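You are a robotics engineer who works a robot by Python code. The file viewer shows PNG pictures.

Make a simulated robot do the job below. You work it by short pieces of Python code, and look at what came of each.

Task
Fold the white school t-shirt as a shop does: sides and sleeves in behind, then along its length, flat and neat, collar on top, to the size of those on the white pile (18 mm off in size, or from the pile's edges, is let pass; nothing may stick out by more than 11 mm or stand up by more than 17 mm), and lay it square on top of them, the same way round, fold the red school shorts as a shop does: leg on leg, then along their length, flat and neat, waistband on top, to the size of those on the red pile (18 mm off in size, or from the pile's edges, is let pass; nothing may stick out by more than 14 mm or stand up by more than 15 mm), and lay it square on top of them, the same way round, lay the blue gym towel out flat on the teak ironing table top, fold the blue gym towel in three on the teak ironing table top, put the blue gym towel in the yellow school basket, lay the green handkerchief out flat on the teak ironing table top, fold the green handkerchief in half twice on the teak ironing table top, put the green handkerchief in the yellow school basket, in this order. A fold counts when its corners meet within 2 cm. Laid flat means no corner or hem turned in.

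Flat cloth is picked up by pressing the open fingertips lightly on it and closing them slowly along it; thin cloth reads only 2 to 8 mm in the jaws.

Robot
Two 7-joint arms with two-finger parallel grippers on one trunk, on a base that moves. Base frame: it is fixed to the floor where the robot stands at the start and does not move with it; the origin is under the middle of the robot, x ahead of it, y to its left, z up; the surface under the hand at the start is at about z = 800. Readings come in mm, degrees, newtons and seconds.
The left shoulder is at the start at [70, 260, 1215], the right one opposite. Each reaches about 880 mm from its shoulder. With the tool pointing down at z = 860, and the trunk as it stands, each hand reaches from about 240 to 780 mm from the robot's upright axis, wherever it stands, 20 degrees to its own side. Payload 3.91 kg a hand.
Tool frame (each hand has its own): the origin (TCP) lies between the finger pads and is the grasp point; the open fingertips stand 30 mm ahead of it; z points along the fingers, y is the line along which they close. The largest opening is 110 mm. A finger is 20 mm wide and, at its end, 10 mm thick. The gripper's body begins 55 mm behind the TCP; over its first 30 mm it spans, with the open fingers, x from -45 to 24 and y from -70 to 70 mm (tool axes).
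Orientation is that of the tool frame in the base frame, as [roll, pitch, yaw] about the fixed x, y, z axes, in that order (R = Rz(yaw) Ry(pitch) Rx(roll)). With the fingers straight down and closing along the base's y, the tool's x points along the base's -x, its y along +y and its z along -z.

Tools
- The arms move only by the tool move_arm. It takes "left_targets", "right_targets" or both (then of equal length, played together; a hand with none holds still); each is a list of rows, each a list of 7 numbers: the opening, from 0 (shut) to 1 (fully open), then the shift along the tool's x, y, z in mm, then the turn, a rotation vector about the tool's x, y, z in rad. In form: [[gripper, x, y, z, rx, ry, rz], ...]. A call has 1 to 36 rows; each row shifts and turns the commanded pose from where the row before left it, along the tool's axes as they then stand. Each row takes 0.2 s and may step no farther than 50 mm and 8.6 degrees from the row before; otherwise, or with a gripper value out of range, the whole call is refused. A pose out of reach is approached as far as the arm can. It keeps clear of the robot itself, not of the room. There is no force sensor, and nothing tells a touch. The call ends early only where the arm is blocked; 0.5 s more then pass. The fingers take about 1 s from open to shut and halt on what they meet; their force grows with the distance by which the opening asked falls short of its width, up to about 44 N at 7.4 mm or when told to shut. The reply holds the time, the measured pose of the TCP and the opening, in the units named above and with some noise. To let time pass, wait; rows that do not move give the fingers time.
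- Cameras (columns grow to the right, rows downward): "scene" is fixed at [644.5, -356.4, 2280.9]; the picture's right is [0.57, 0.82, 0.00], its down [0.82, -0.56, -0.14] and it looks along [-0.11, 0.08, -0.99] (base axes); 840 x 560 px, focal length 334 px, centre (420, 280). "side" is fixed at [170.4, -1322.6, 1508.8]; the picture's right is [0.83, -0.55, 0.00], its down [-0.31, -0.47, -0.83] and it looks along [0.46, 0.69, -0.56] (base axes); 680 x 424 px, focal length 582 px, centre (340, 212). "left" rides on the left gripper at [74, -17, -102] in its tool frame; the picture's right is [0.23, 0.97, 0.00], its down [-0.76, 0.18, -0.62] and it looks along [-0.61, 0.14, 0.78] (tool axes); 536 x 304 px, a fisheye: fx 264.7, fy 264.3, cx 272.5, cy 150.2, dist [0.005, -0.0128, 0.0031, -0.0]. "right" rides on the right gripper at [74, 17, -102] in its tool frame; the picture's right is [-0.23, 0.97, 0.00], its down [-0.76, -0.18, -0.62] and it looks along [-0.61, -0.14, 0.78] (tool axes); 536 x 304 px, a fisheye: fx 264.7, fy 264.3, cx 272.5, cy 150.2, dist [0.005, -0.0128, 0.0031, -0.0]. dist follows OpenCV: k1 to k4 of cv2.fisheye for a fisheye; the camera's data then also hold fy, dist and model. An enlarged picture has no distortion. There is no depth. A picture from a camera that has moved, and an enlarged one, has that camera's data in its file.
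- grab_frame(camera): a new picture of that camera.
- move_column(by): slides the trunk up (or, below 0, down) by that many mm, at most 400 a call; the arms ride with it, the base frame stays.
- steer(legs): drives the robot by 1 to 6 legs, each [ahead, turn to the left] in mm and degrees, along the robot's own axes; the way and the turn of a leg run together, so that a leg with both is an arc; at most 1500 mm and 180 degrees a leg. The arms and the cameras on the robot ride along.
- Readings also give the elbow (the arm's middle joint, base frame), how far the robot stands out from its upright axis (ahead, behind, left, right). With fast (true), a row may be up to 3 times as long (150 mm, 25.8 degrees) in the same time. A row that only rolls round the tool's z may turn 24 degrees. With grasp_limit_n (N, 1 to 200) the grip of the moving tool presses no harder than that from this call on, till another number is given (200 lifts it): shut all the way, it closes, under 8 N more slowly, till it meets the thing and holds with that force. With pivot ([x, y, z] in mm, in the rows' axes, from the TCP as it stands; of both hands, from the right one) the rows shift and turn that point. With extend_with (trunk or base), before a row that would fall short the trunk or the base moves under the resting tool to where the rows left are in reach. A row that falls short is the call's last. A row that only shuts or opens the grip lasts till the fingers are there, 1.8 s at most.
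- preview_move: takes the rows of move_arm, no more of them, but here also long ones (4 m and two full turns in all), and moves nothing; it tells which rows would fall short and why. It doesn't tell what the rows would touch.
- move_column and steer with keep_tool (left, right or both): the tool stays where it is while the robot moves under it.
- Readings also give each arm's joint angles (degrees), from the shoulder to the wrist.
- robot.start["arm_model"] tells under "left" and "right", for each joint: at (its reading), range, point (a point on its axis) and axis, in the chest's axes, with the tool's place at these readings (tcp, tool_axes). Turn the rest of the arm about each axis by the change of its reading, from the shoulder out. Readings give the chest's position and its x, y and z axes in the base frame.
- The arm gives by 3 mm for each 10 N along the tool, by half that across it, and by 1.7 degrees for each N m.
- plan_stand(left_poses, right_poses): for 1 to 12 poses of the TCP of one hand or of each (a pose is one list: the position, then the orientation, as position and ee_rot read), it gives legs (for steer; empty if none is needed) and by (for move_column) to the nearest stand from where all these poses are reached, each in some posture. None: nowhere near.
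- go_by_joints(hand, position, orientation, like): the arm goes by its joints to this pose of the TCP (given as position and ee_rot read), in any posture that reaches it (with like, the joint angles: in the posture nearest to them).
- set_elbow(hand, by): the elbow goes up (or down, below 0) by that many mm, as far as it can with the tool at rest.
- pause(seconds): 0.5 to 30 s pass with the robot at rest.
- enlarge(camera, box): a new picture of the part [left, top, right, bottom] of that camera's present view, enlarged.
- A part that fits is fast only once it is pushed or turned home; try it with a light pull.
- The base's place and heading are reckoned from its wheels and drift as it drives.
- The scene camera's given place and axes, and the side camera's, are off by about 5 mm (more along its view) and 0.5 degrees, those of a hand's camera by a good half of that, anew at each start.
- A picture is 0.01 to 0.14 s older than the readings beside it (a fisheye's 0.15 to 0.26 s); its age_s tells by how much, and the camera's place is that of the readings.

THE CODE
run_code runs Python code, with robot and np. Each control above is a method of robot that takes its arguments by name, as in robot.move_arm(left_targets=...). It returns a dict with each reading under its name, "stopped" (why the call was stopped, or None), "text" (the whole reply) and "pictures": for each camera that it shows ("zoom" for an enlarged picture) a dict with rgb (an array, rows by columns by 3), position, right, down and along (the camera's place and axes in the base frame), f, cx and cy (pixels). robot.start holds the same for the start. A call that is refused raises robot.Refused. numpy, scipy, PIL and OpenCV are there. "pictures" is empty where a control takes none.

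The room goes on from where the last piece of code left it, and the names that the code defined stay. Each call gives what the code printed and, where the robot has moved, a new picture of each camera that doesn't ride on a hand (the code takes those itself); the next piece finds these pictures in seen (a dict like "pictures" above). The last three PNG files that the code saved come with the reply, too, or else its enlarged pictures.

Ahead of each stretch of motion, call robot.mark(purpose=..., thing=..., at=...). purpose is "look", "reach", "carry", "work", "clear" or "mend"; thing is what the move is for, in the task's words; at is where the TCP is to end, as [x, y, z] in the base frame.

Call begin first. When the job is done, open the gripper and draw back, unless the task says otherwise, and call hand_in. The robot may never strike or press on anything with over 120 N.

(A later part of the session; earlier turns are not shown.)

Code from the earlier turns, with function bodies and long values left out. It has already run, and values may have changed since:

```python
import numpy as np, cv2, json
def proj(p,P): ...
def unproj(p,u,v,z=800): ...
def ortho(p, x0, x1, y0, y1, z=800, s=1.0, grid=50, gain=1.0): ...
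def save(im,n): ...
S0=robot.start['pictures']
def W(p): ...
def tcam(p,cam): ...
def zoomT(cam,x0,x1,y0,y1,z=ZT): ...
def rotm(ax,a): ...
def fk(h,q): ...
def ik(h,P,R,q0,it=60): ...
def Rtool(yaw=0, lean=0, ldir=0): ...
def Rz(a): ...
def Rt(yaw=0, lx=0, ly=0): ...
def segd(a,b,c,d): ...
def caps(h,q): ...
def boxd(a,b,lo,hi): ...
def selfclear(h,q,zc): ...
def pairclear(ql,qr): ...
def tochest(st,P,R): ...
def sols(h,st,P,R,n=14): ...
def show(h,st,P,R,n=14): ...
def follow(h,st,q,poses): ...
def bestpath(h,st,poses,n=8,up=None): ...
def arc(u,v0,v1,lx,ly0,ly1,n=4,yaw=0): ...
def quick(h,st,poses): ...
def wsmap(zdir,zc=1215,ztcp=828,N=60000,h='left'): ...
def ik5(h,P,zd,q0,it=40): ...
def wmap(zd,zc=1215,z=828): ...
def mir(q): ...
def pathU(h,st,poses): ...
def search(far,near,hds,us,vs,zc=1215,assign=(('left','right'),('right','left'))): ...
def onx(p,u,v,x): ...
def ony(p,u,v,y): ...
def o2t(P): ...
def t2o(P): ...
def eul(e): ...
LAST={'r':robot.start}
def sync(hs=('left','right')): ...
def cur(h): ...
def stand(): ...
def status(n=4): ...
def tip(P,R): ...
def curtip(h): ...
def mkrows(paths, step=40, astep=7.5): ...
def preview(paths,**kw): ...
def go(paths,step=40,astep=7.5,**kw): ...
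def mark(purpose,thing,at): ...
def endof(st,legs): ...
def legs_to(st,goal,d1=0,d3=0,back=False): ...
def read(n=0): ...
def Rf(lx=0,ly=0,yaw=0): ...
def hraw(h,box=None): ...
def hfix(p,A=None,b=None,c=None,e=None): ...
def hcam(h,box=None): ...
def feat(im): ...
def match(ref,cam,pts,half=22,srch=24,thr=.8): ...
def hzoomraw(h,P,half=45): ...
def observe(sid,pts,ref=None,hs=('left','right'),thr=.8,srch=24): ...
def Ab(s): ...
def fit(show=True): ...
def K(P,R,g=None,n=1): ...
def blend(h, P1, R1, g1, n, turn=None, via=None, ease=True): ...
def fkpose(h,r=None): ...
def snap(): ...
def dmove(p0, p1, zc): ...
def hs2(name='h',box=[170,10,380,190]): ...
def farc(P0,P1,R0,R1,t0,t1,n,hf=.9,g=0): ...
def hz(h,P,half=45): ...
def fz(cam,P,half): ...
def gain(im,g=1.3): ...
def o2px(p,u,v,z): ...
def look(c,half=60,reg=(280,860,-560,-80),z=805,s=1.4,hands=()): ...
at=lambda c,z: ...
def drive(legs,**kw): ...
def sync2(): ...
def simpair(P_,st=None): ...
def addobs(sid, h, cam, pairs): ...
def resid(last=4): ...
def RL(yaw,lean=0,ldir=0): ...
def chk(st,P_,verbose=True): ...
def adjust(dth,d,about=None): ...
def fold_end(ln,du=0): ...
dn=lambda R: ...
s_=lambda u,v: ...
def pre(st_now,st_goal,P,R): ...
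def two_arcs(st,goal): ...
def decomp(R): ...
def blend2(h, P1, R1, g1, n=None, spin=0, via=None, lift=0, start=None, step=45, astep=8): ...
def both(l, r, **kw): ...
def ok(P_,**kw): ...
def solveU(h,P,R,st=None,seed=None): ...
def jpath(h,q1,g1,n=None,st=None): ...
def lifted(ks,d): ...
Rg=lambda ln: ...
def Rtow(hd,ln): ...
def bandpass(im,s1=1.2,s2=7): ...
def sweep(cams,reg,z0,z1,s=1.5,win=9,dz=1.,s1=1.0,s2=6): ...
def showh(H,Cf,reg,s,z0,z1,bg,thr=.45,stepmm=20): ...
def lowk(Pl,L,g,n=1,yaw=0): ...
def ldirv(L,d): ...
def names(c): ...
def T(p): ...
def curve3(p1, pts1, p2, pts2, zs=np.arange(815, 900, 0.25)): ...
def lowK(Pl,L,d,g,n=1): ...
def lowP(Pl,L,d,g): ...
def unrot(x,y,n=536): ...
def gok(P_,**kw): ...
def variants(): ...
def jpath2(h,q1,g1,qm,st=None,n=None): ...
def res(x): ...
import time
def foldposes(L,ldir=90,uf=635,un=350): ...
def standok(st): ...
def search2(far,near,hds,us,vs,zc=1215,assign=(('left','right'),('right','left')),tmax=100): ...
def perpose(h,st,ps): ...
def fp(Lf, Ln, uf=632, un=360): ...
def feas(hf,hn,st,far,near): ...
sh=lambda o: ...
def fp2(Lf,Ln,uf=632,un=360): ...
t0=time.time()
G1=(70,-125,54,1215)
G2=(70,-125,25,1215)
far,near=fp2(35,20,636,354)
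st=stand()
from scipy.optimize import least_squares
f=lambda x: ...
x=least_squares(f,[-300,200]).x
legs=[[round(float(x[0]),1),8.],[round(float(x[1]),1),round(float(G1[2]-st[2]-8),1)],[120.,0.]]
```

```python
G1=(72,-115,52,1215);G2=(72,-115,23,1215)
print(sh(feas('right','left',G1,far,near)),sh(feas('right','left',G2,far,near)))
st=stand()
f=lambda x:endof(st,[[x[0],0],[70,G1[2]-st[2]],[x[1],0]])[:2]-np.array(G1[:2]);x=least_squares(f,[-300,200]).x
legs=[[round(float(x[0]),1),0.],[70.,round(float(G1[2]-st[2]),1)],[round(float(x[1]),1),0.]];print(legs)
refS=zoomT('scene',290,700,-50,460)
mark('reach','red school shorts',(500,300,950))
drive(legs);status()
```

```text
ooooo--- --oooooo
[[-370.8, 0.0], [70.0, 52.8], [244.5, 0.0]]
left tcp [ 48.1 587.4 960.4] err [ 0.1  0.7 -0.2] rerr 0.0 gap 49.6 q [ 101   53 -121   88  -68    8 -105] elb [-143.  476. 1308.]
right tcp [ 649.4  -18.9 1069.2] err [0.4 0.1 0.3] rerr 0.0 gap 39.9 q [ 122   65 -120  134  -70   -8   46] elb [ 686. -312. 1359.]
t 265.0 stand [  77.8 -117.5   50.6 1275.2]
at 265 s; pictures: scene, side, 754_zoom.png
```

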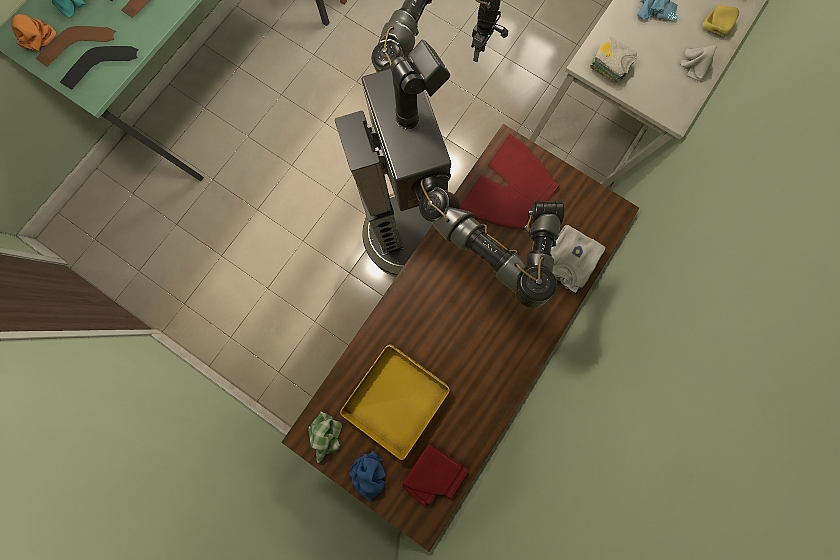

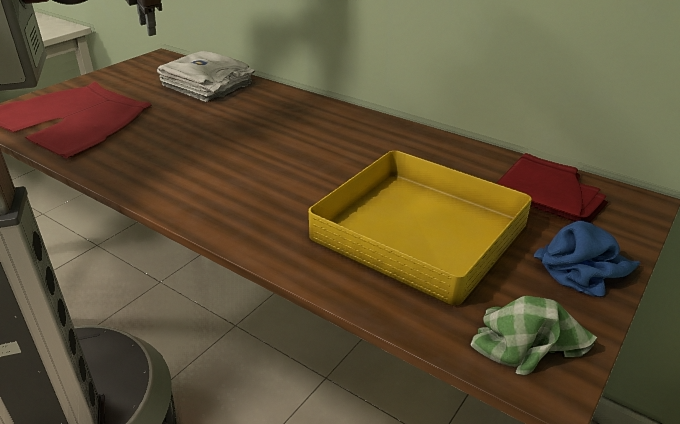

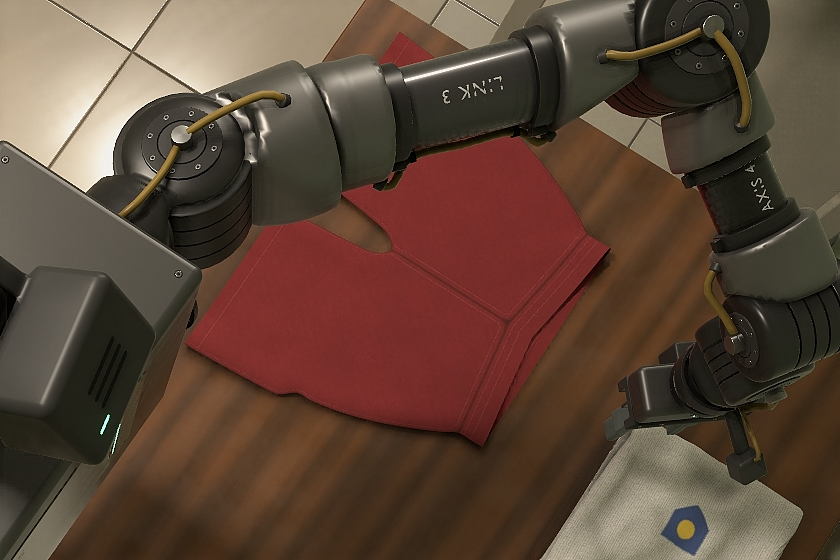

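```python
refS=zoomT('scene',290,700,-50,460);save(gain(fz('side',(865,50,840),55)['rgb'],1.3),'b')
mark('reach','red school shorts',(354,398,890))
r=robot.move_column(by=-62);LAST['r']=r;sync2()
R0=RL(0,0,0)
P_=both(dict(P1=(356,398,860),R1=R0,g1=36,via=(300,460,910)),dict(P1=(634,317,860),R1=R0,g1=36,via=(620,200,980)))
print(min(simpair(P_)),len(P_['left']));gok(P_);status()
a=hcam('left',[100,0,440,220]);b=hcam('right',[100,0,440,220])
save(np.vstack([np.hstack([ortho(q,300,470,300,470,801,3.2,20,1.5) for q in(a,refS)]),np.hstack([ortho(q,550,690,230,400,801,3.2,20,1.5) for q in(b,refS)])]),'c')
save(ortho(refS,290,700,-50,460,801,2.2,50,1.6),'a')
```

```text
131 11
left tcp [357.1 398.9 889.1] err [ 1.1  0.9 -0.9] rerr 0.2 gap 35.7 q [  95   10 -113   79  -69    9  -71] elb [ 134.  417. 1230.]
right tcp [635.  316.9 889.4] err [ 1.  -0.1 -0.6] rerr 0.2 gap 36.8 q [  92   -5 -135   33  -64   38    6] elb [ 521.   96. 1202.]
t 270.4 stand [  77.7 -115.2   50.6 1210.7]
at 270 s; pictures: scene, side, b.png, c.png, a.png
```

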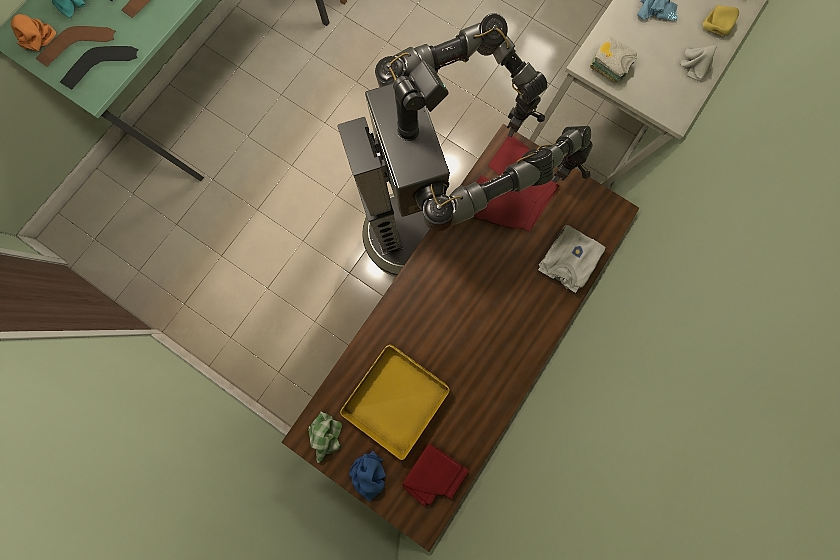

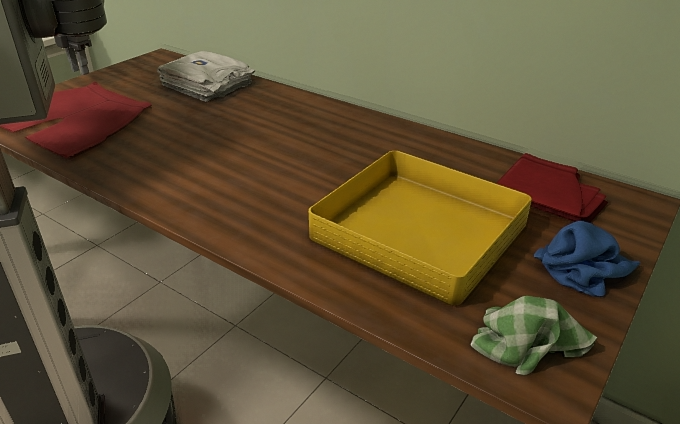

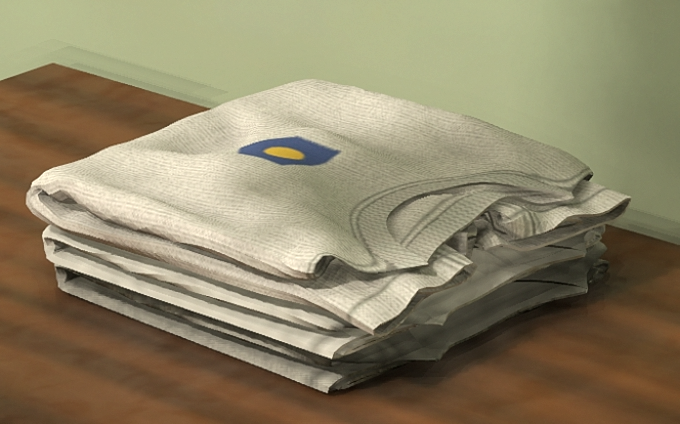

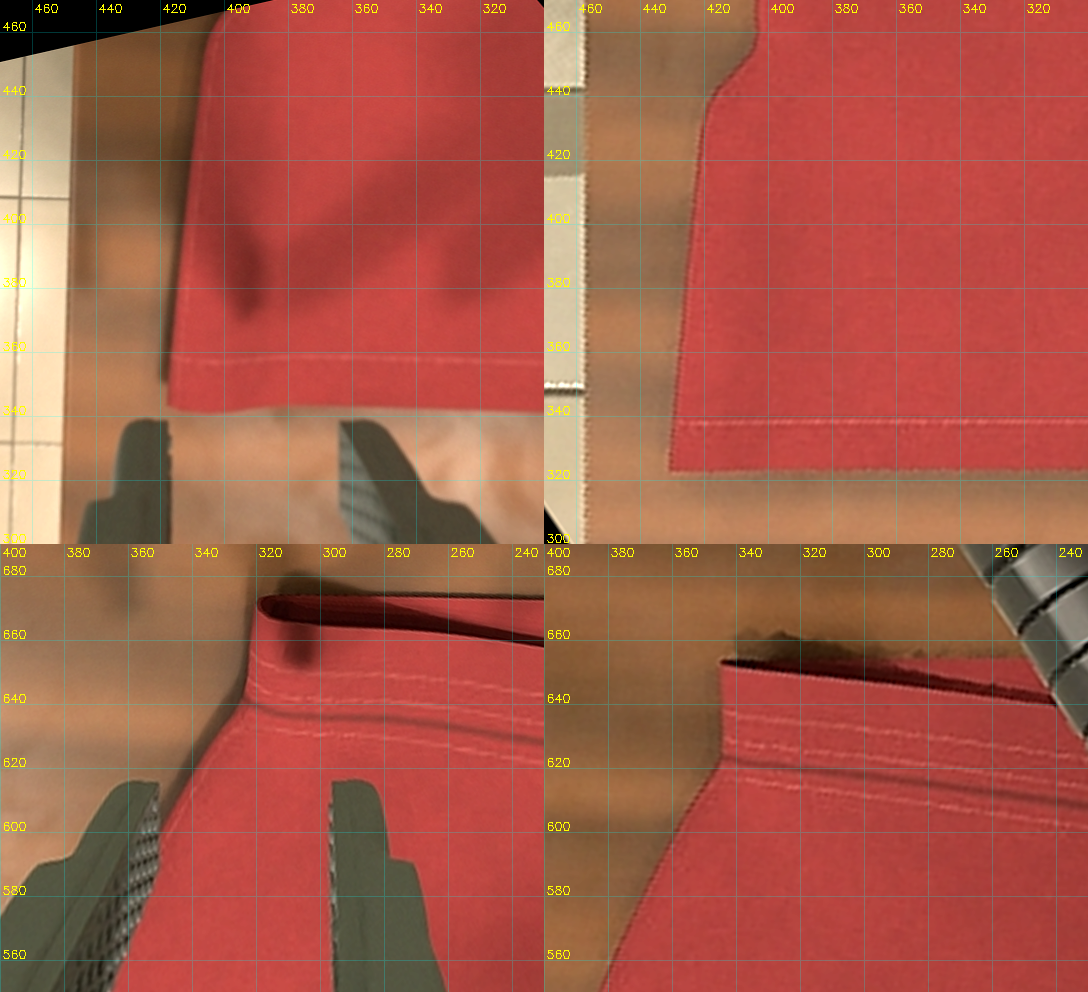

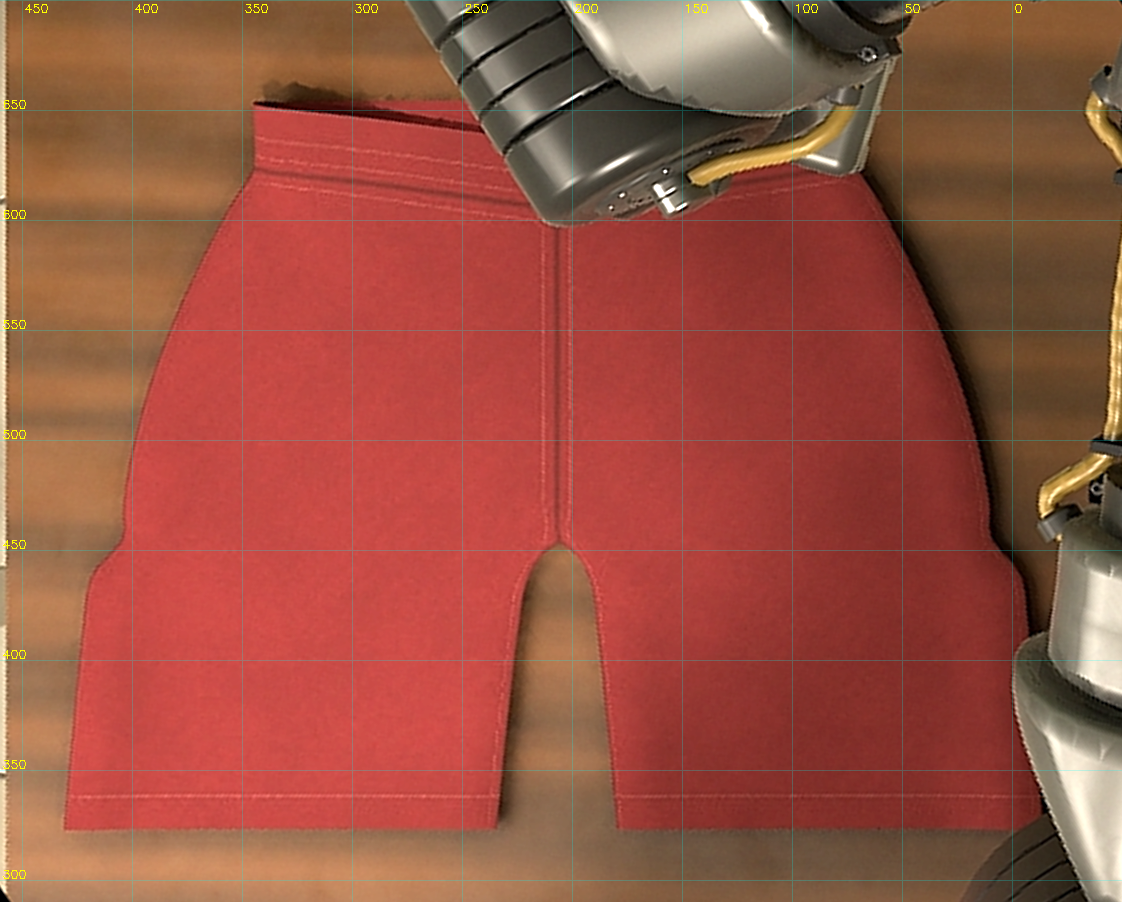

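```python
adjust(1.9,(-20,13),about=(343,418));print(stand(),curtip('left'),curtip('right'))
a=hcam('left',[100,0,440,220]);b=hcam('right',[100,0,440,220])
save(np.vstack([np.hstack([ortho(q,300,470,300,470,801,3.2,20,1.5) for q in(a,refS)]),np.hstack([ortho(q,550,690,230,400,803,3.2,20,1.5) for q in(b,refS)])]),'c')
st=stand();print(sh(feas('right','left',st,far,near)),[sh(feas('right','left',(st[0],st[1],hd,st[3]),far,near)) for hd in(28,24,20)])
```

```text
(np.float64(75.55106898212308), np.float64(-110.74122875259118), np.float64(52.457403715370404), np.float64(1210.7)) [336.66 411.44 860.  ] [617.19 339.7  860.  ]
ooooo--- ['--oooo-o', '--oooooo', '--oooooo']
at 270 s; pictures: c.png
```

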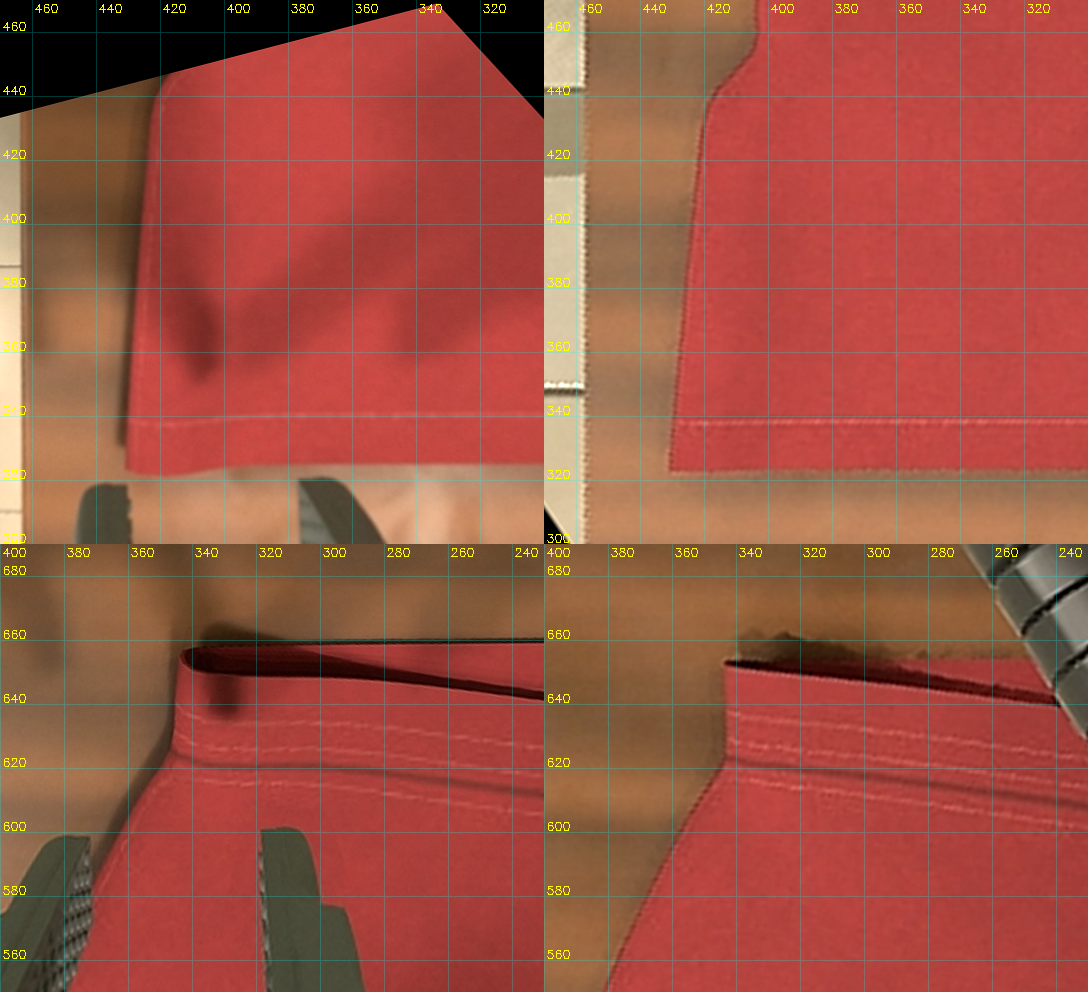

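```python
mark('reach','red school shorts',(350,402,830))
def pinchv(u,vi,g,sg,R,z=799.5,n=8):
    # jaws along v; the inner face stays at vi; sg=+1: the outer finger is on the +v side
    return [K((u,vi+sg*g/2,z),R,g,1),K((u,vi+sg*2,z),R,4,n),K((u,vi+sg*1.5,z+.7),R,0,2)]
L_=[K((346,405,835),R0,36),K((350,402,812),R0,36),K((350,402,803),R0,36)]+pinchv(350,384,36,1,R0)
R_=[K((629,325,838),R0,36),K((634,319,816),R0,36),K((634,319,805),R0,36)]+pinchv(634,301,36,1,R0)
gok({'left':L_,'right':R_});status();hs2('a',[170,10,380,190])
p=zoomT('scene',290,700,-50,460);save(ortho(p,290,700,-50,460,801,1.8,50,1.6),'c')
```

```text
left tcp [351.4 387.5 832.2] err [1.4 2.  2. ] rerr 0.5 gap 2.5 q [  89    6 -115   75  -66    5  -72] elb [ 133.  410. 1189.]
right tcp [631.9 306.1 833.9] err [-2.1  3.6  3.7] rerr 0.1 gap 4.2 q [  88    3 -128   41  -61   26    8] elb [ 553.   88. 1181.]
t 282.9 stand [  73.4 -113.    52.5 1210.1]
at 283 s; pictures: scene, side, a.png, c.png
```

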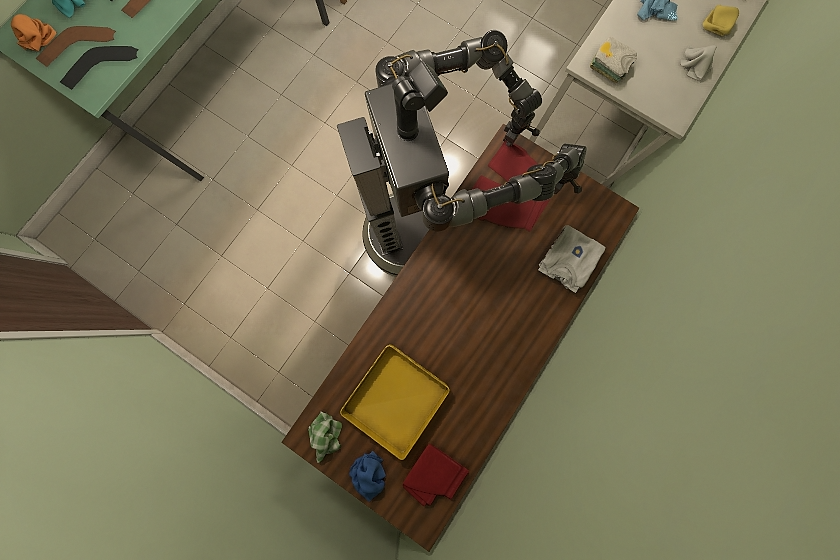

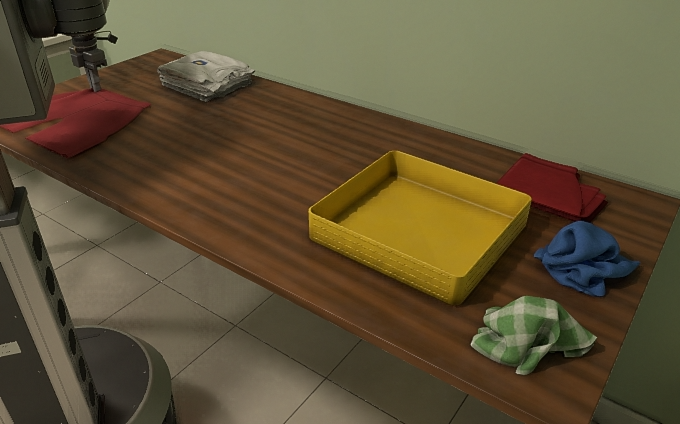

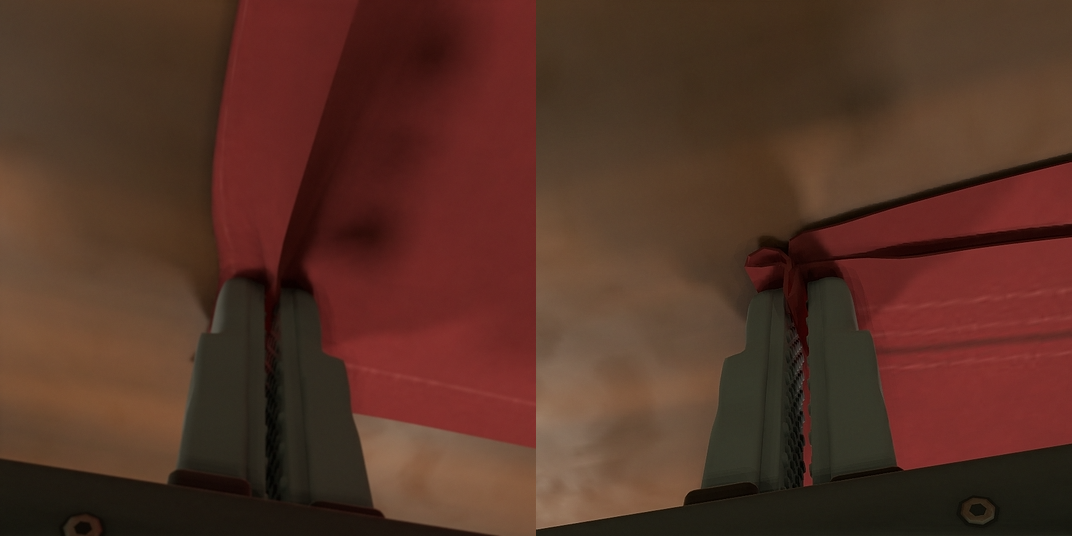

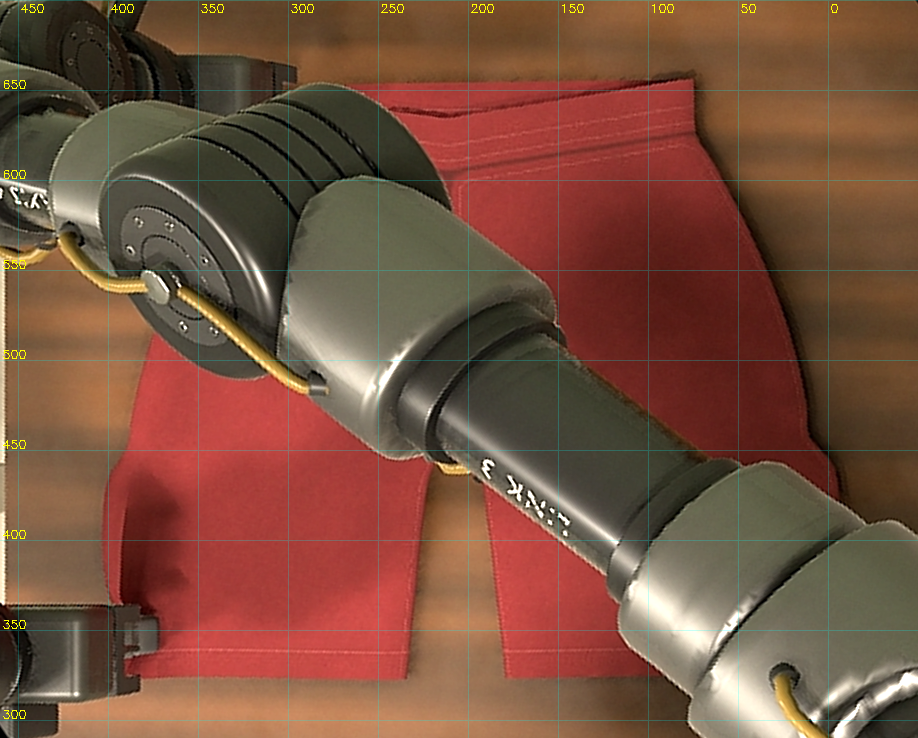

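```python
def foldK(u,v0,v1,hp,L,t,zend=14,g=0,n=1):
    v=v0+(v1-v0)*t;w=1-abs(2*t-1)**1.2
    z=801+(hp*w if t<=.5 else zend+(hp-zend)*w)
    return K((u,v,z),RL(0,L*min(1,t*1.25),90),g,n)
FN=lambda t,**k:foldK(350,386,40,146,20,t,**k)
FF=lambda t,**k:foldK(634,304,124,78,35,t,**k)
ts=[.03,.08,.14,.2,.27,.34,.41,.47,.52]
mark('work','red school shorts',(350,206,975))
gok({'left':[FN(t) for t in ts],'right':[FF(t) for t in ts]});status()
look((480,200,850),90,reg=(290,700,-50,460),s=1.8,z=801,hands=['left','right'])
```

```text
left tcp [351.  200.8 970.7] err [ 1.   1.4 -2.8] rerr 0.1 gap 2.5 q [ 113  -14 -112  107  -69    9  -24] elb [ 211.  295. 1345.]
right tcp [634.6 199.5 903.8] err [ 0.6  0.7 -1.5] rerr 0.1 gap 4.2 q [  96   41 -114  100  -49   -7   20] elb [ 692. -116. 1230.]
t 285.2 stand [  76.5 -112.6   52.5 1212.9]
Traceback (most recent call last):
  File "code155", line 10, in <module>
    look((480,200,850),90,reg=(290,700,-50,460),s=1.8,z=801,hands=['left','right'])
    ~~~~^^^^^^^^^^^^^^^^^^^^^^^^^^^^^^^^^^^^^^^^^^^^^^^^^^^^^^^^^^^^^^^^^^^^^^^^^^^
  File "code37", line 5, in look
    save(gain(fz('side',c,half)['rgb']),'b');p=zoomT('scene',*reg);save(ortho(p,*reg,z,s,50 if s<2.5 else 20,1.3),'c')
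              ~~^^^^^^^^^^^^^^^
  File "code34", line 6, in fz
    return tcam(robot.enlarge(camera=cam,box=[int(uv[0]-half),int(uv[1]-half*asp),int(uv[0]+half),int(uv[1]+half*asp)])['pictures']['zoom'],cam)
                ~~~~~~~~~~~~~^^^^^^^^^^^^^^^^^^^^^^^^^^^^^^^^^^^^^^^^^^^^^^^^^^^^^^^^^^^^^^^^^^^^^^^^^^^^^^^^^^^^^^^^^^
Refused: -21 is not a number from 0 to 680
at 285 s; pictures: scene, side
```

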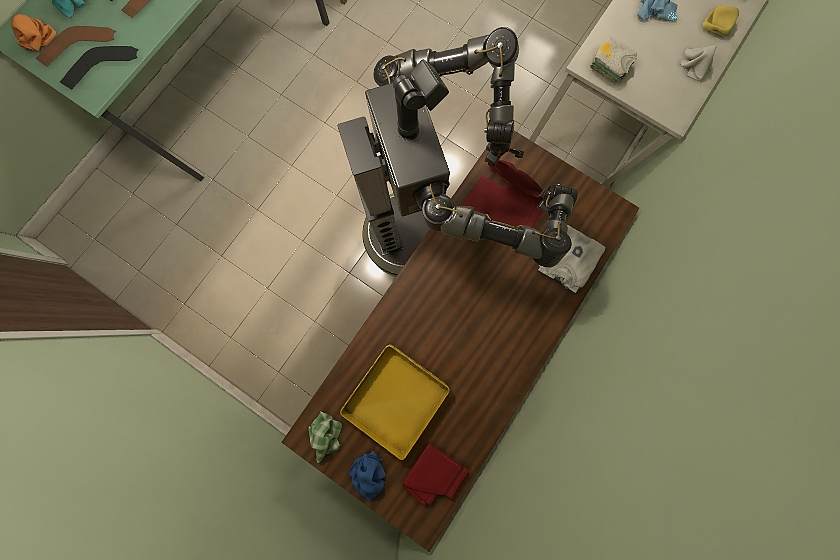

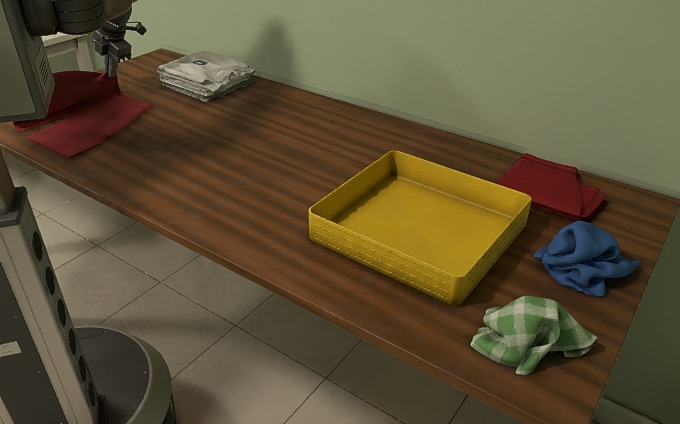

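```python
def fz(cam,P,half):
    uv=proj(tcam(S0[cam],cam),P);H_,W_=S0[cam]['rgb'].shape[:2];asp=H_/W_
    x=min(max(uv[0],half),W_-half);y=min(max(uv[1],half*asp),H_-half*asp)
    return tcam(robot.enlarge(camera=cam,box=[int(x-half),int(y-half*asp),int(x+half),int(y+half*asp)])['pictures']['zoom'],cam)
def keepsteer(legs,which='both'):
    r=robot.steer(legs=legs,keep_tool=which);LAST['r']=r
    if r['stopped']: print('STOPPED',r['stopped'],r['text'][:500])
    return r
r=keepsteer([[0,-29]]);status()
look((480,200,850),90,reg=(290,700,-50,460),s=1.8,z=801)
a=hcam('left');b=hcam('right');refS2=zoomT('scene',290,700,-50,460)
save(np.hstack([ortho(q,300,680,-40,240,801,2,20,1.5) for q in(a,b,refS2)]),'a')
```

```text
left tcp [344.6 204.9 969. ] err [-5.4  5.6 -4.5] rerr 1.0 gap 2.5 q [ 114   12 -117  137  -71    2    6] elb [ 329.  343. 1352.]
right tcp [628.2 211.5 903.7] err [-5.8 12.8 -1.6] rerr 1.3 gap 4.2 q [  92   -4 -112   60  -48   13    4] elb [ 568. -114. 1215.]
t 291.6 stand [  76.7 -111.2   24.5 1211.2]
at 292 s; pictures: scene, side, b.png, c.png, a.png
```

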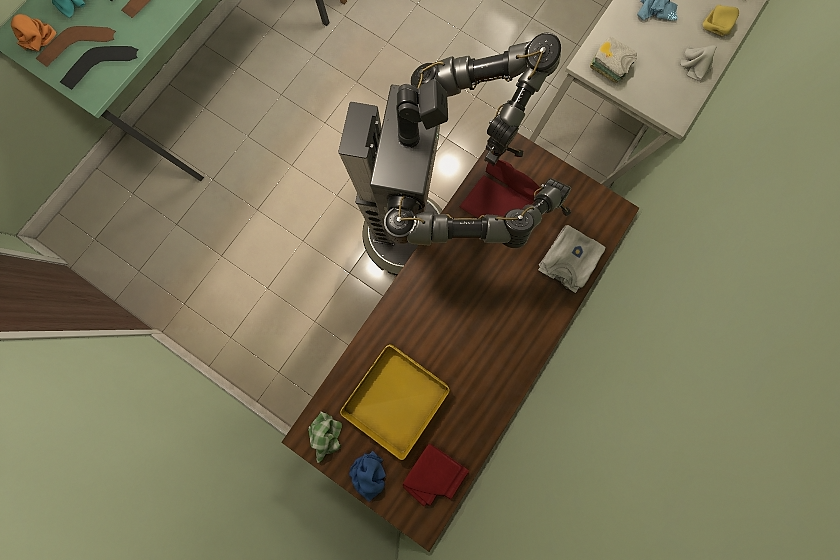

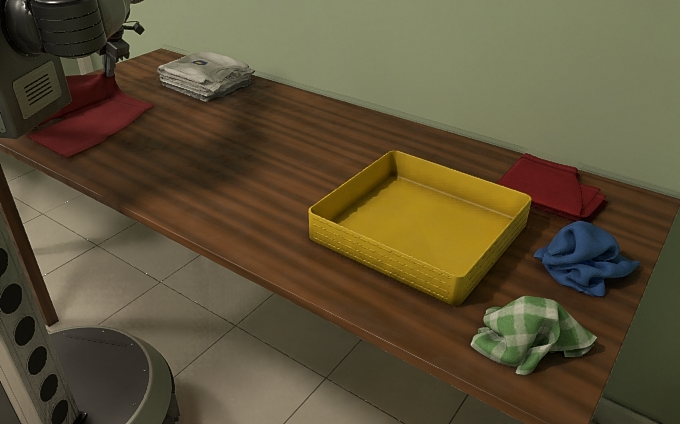

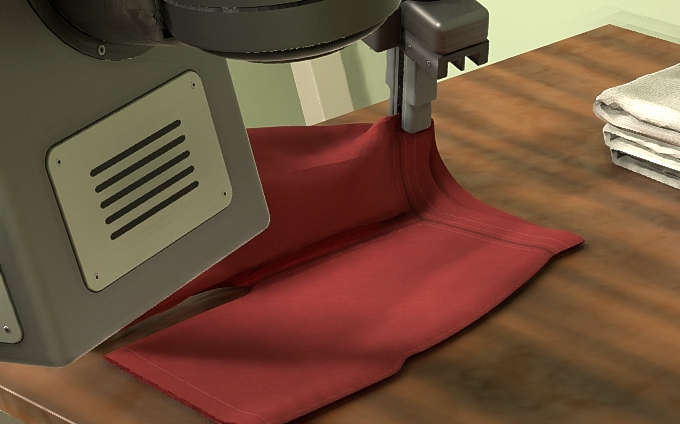

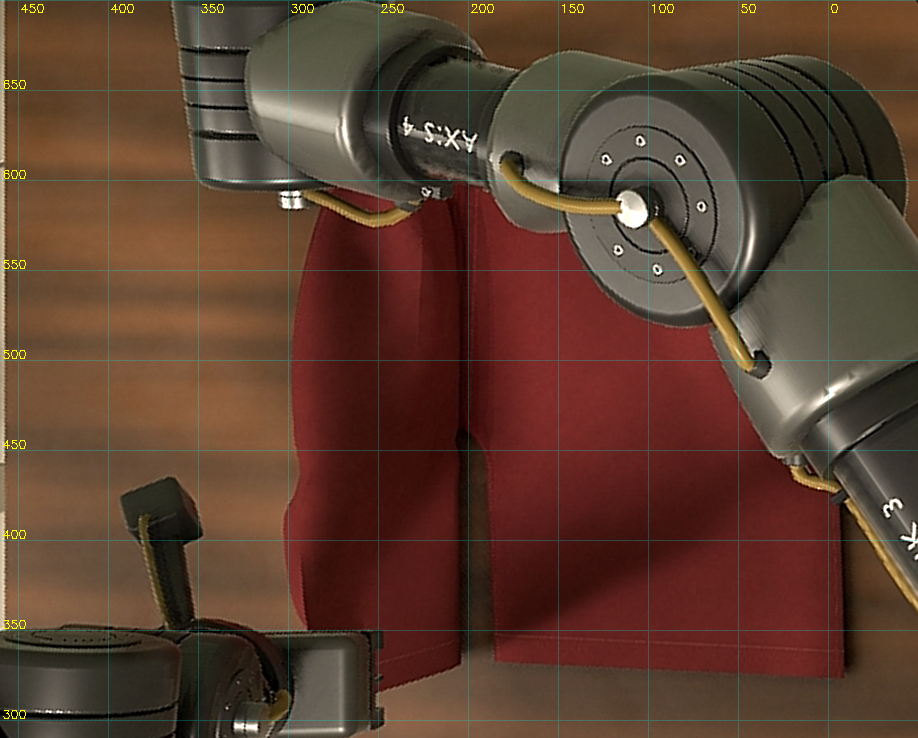

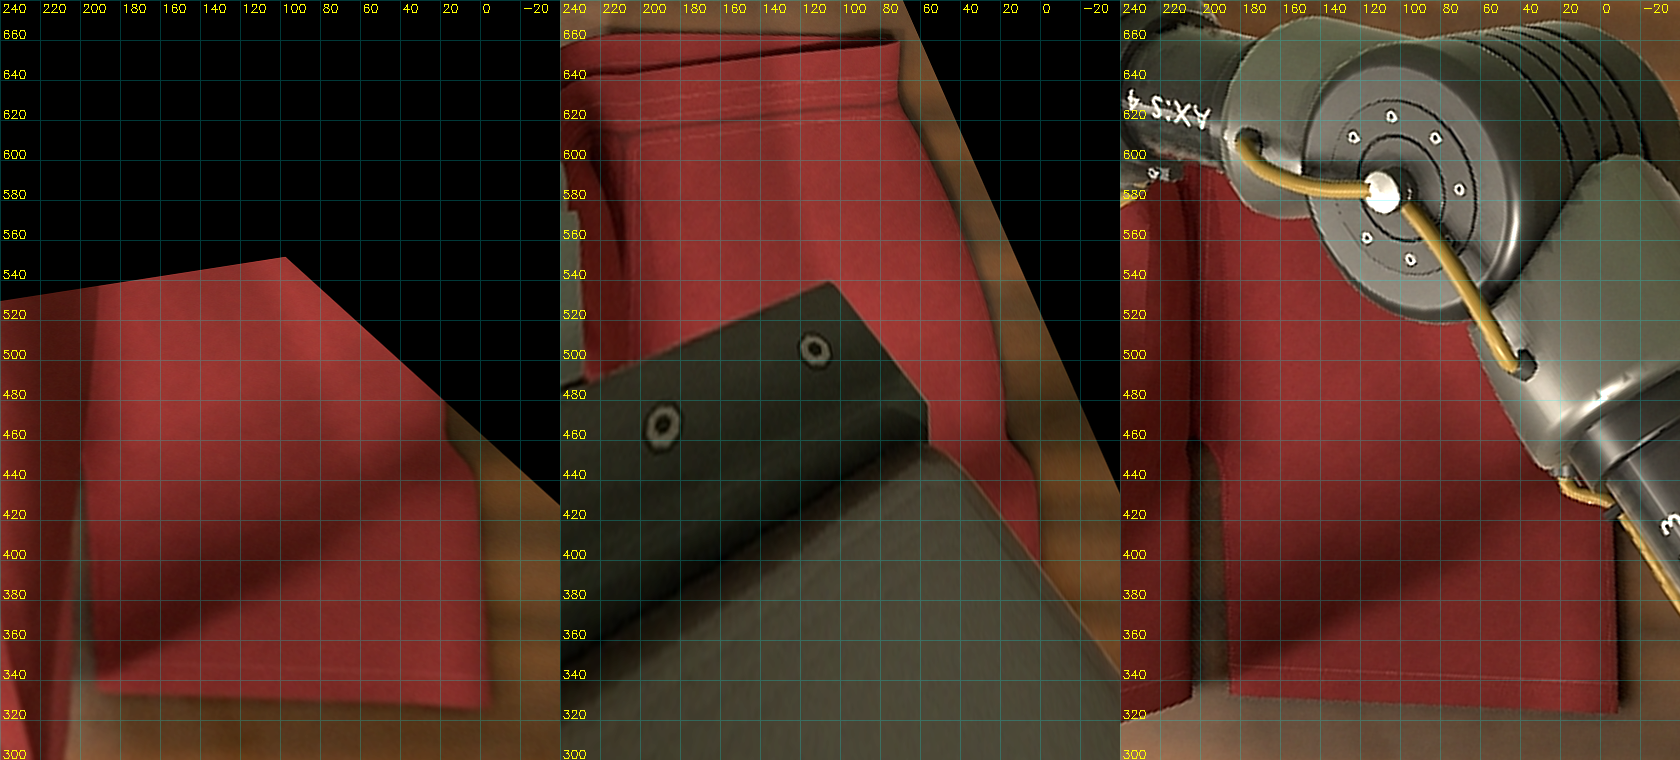

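```python
sync2();ps=fz('side',(480,200,850),90)
print('side: waist corner',unproj(ps,583,241,805),'hip notch',unproj(ps,407,358,803),'hem inner',unproj(ps,106,356,803))
def ref_rot(P): # where the right leg's points should be, from its hem corners in the scene picture
    a0,b0=np.array([323,179.]),np.array([323,-13.]);a1,b1=np.array([332,185.]),np.array([323.5,-8.]);th=np.arctan2(*(b1-a1)[::-1])-np.arctan2(*(b0-a0)[::-1])
    return (Rz(np.degrees(th))[:2,:2]@(np.array(P)-(a0+b0)/2)+(a1+b1)/2).round(1),np.degrees(th)
for P in((654,71),(455,10),(454,206),(637,207)): print(P,ref_rot(P))
print(curtip('left'),curtip('right'))
```

```text
side: waist corner [651.44  56.05 805.  ] hip notch [452.12   2.33 803.  ] hem inner [330.95 174.76 803.  ]
(654, 71) (array([657.9,  61.9]), np.float64(-2.5217596524536106))
(455, 10) (array([456.4,   9.8]), np.float64(-2.5217596524536106))
(454, 206) (array([464. , 205.6]), np.float64(-2.5217596524536106))
(637, 207) (array([646.9, 198.6]), np.float64(-2.5217596524536106))
[344.85 211.61 940.58] [628.21 221.68 876.17]
at 292 s; pictures: 789_zoom.png
```

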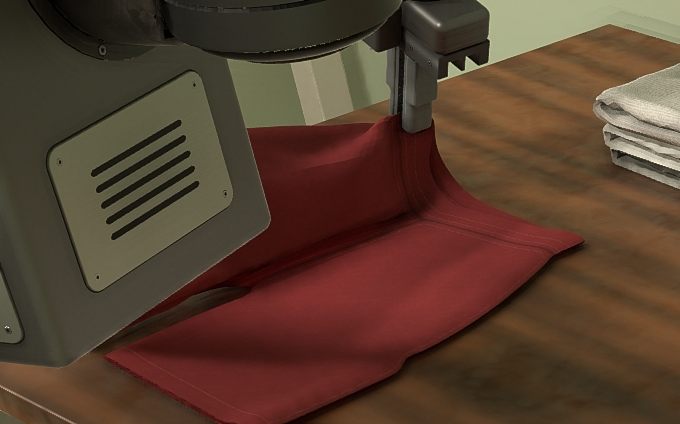

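```python
def FN2(t,**k): return foldK(345+10*min(1,(t-.5)/.3),386,45,144,20,t,**k)
def FF2(t,**k): return foldK(630+9*min(1,(t-.5)/.3),312,118,76,35,t,**k)
ts=[.56,.62,.68,.74,.8,.85,.9,.93]
mark('work','red school shorts',(355,45,845))
gok({'left':[FN2(t) for t in ts],'right':[FF2(t) for t in ts]});status();print(curtip('left'),curtip('right'))
look((480,120,830),80,reg=(290,700,-50,300),s=2.2,z=805,hands=['left','right'])
```

```text
left tcp [354.6  58.2 863.2] err [-0.4 -0.4 -1.5] rerr 0.3 gap 2.5 q [ 100  -22 -122  119  -72   -1   22] elb [ 412.  147. 1256.]
right tcp [639.3 115.  850.8] err [0.3 0.6 1. ] rerr 0.3 gap 4.1 q [  84   18 -110   84  -32   -3   -2] elb [ 617. -252. 1161.]
t 294.6 stand [  76.7 -111.7   24.5 1210.8]
[355.    68.87 836.52] [639.   131.58 825.26]
at 295 s; pictures: scene, side, b.png, c.png, a.png
```

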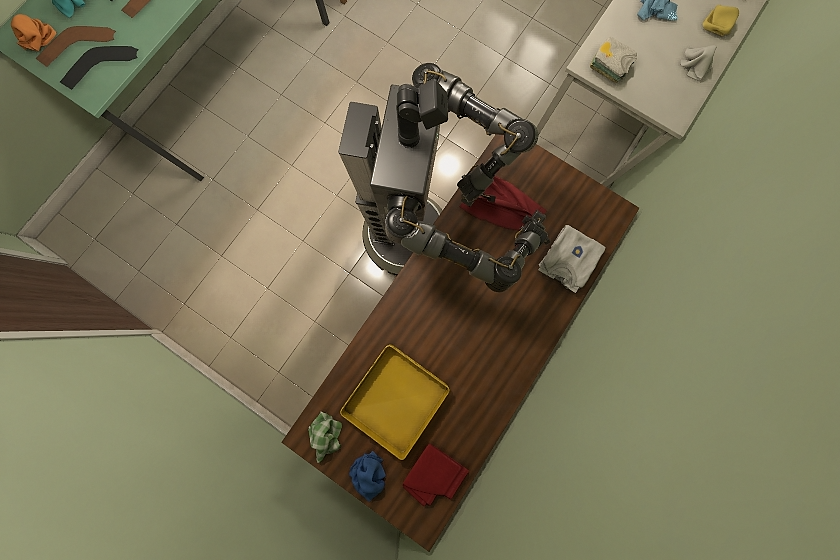

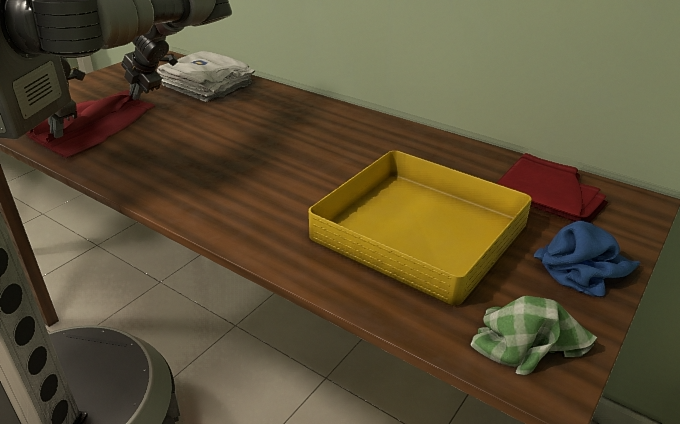

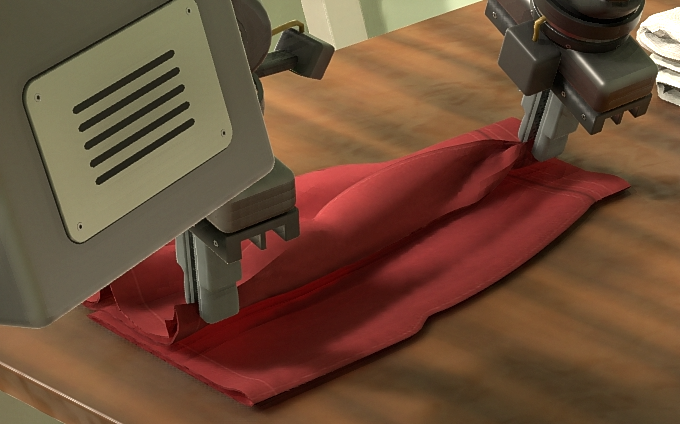

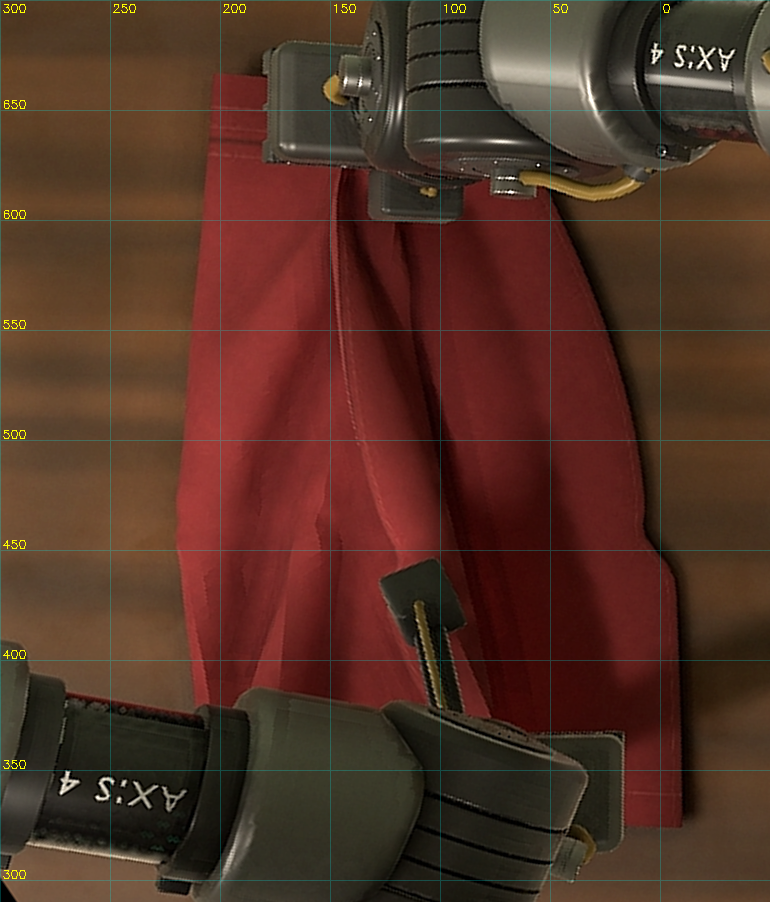

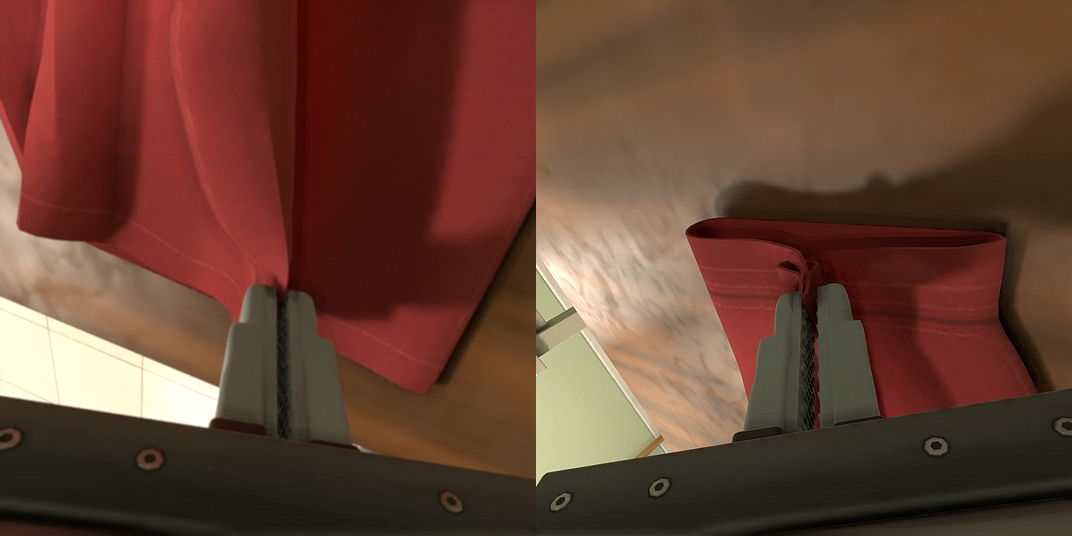

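```python
for L in(45,55,62):
    print('R',L,ok({'right':[K((639,124,822),RL(0,(35+L)/2,90),0),K((639,116,820),RL(0,L,90),0)]})[1][:100])
for L,ld in((20,90),(30,90),(40,90),(30,70),(40,70),(50,70),(40,110),(50,60)):
    print('L',L,ld,ok({'left':[K((355,56,826),RL(0,(20+L)/2,(90+ld)/2),0),K((355,45,816),RL(0,L,ld),0)]})[1][:130])
print('sweep',ok({'left':[K((355,45,816),RL(0,20,90),0),K((355,25,814),RL(0,10,90),40),K((355,-20,810),RL(0,0,90),40)]})[1][:130])
```

```text
R 45 every row is in reach
R 55 every row is in reach
R 62 every row is in reach
L 20 90 every row is in reach
L 30 90 left hand would fall short: row 1, 2 (row 1: joint 2, 5 at its end (1 is at the shoulder); short by 4.0 mm and 1.0 degrees; the la
L 40 90 left hand would fall short: row 2, 3, 4 (row 2: joint 2, 5 at its end (1 is at the shoulder); short by 12.0 mm and 5.0 degrees; th
L 30 70 left hand would fall short: row 1, 2 (row 1: joint 2, 5 at its end (1 is at the shoulder); short by 6.0 mm and 2.0 degrees; the la
L 40 70 left hand would fall short: row 2, 3, 4 (row 2: joint 2, 5 at its end (1 is at the shoulder); short by 11.0 mm and 5.0 degrees; th
L 50 70 left hand would fall short: row 2, 3, 4, 5, 6 (row 2: joint 2, 5 at its end (1 is at the shoulder); short by 9.0 mm and 6.0 degree
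L 40 110 left hand would fall short: row 2, 3, 4 (row 2: joint 2, 5 at its end (1 is at the shoulder); short by 10.0 mm and 5.0 degrees; no
L 50 60 left hand would fall short: row 2, 3, 4, 5, 6 (row 2: joint 2, 5 at its end (1 is at the shoulder); short by 10.0 mm and 6.0 degre
sweep every row is in reach
at 295 s; pictures: scene, side
```

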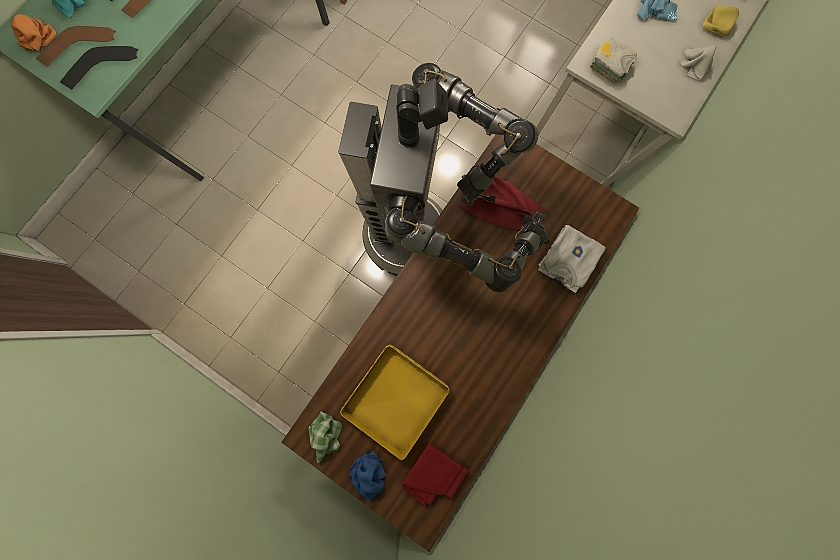

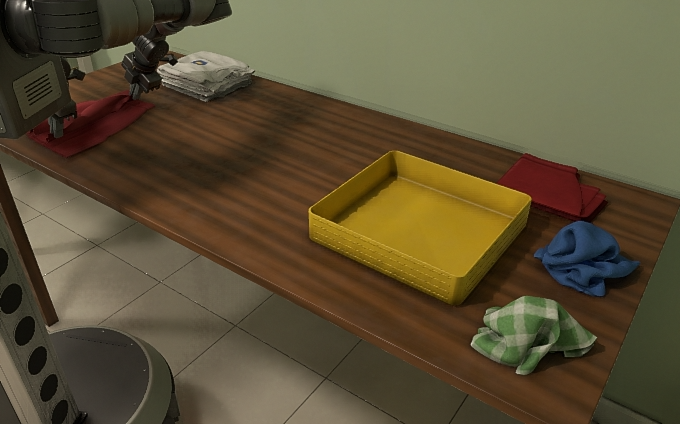

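```python
gok({'left':[K((355,60,830),RL(0,20,90),0),K((355,52,823),RL(0,20,90),0),K((355,46,817),RL(0,20,90),0)],'right':[K((639,127,824),RL(0,42,90),0),K((639,122,823),RL(0,49,90),0),K((639,117,823),RL(0,56,90),0)]});status()
look((480,120,830),80,reg=(290,700,-50,300),s=2.2,z=808,hands=['left','right'])
```

```text
left tcp [354.8  34.8 844.6] err [-0.2 -1.  -0.6] rerr 0.4 gap 2.5 q [  94  -24 -120  114  -78   -2   22] elb [ 412.  134. 1218.]
right tcp [640.2  92.5 841.4] err [1.2 0.3 1.6] rerr 0.2 gap 4.1 q [  73   30 -108   89   -8   -2  -16] elb [ 611. -337. 1102.]
t 296.5 stand [  76.4 -112.1   24.5 1207.9]
at 297 s; pictures: scene, side, b.png, c.png, a.png
```

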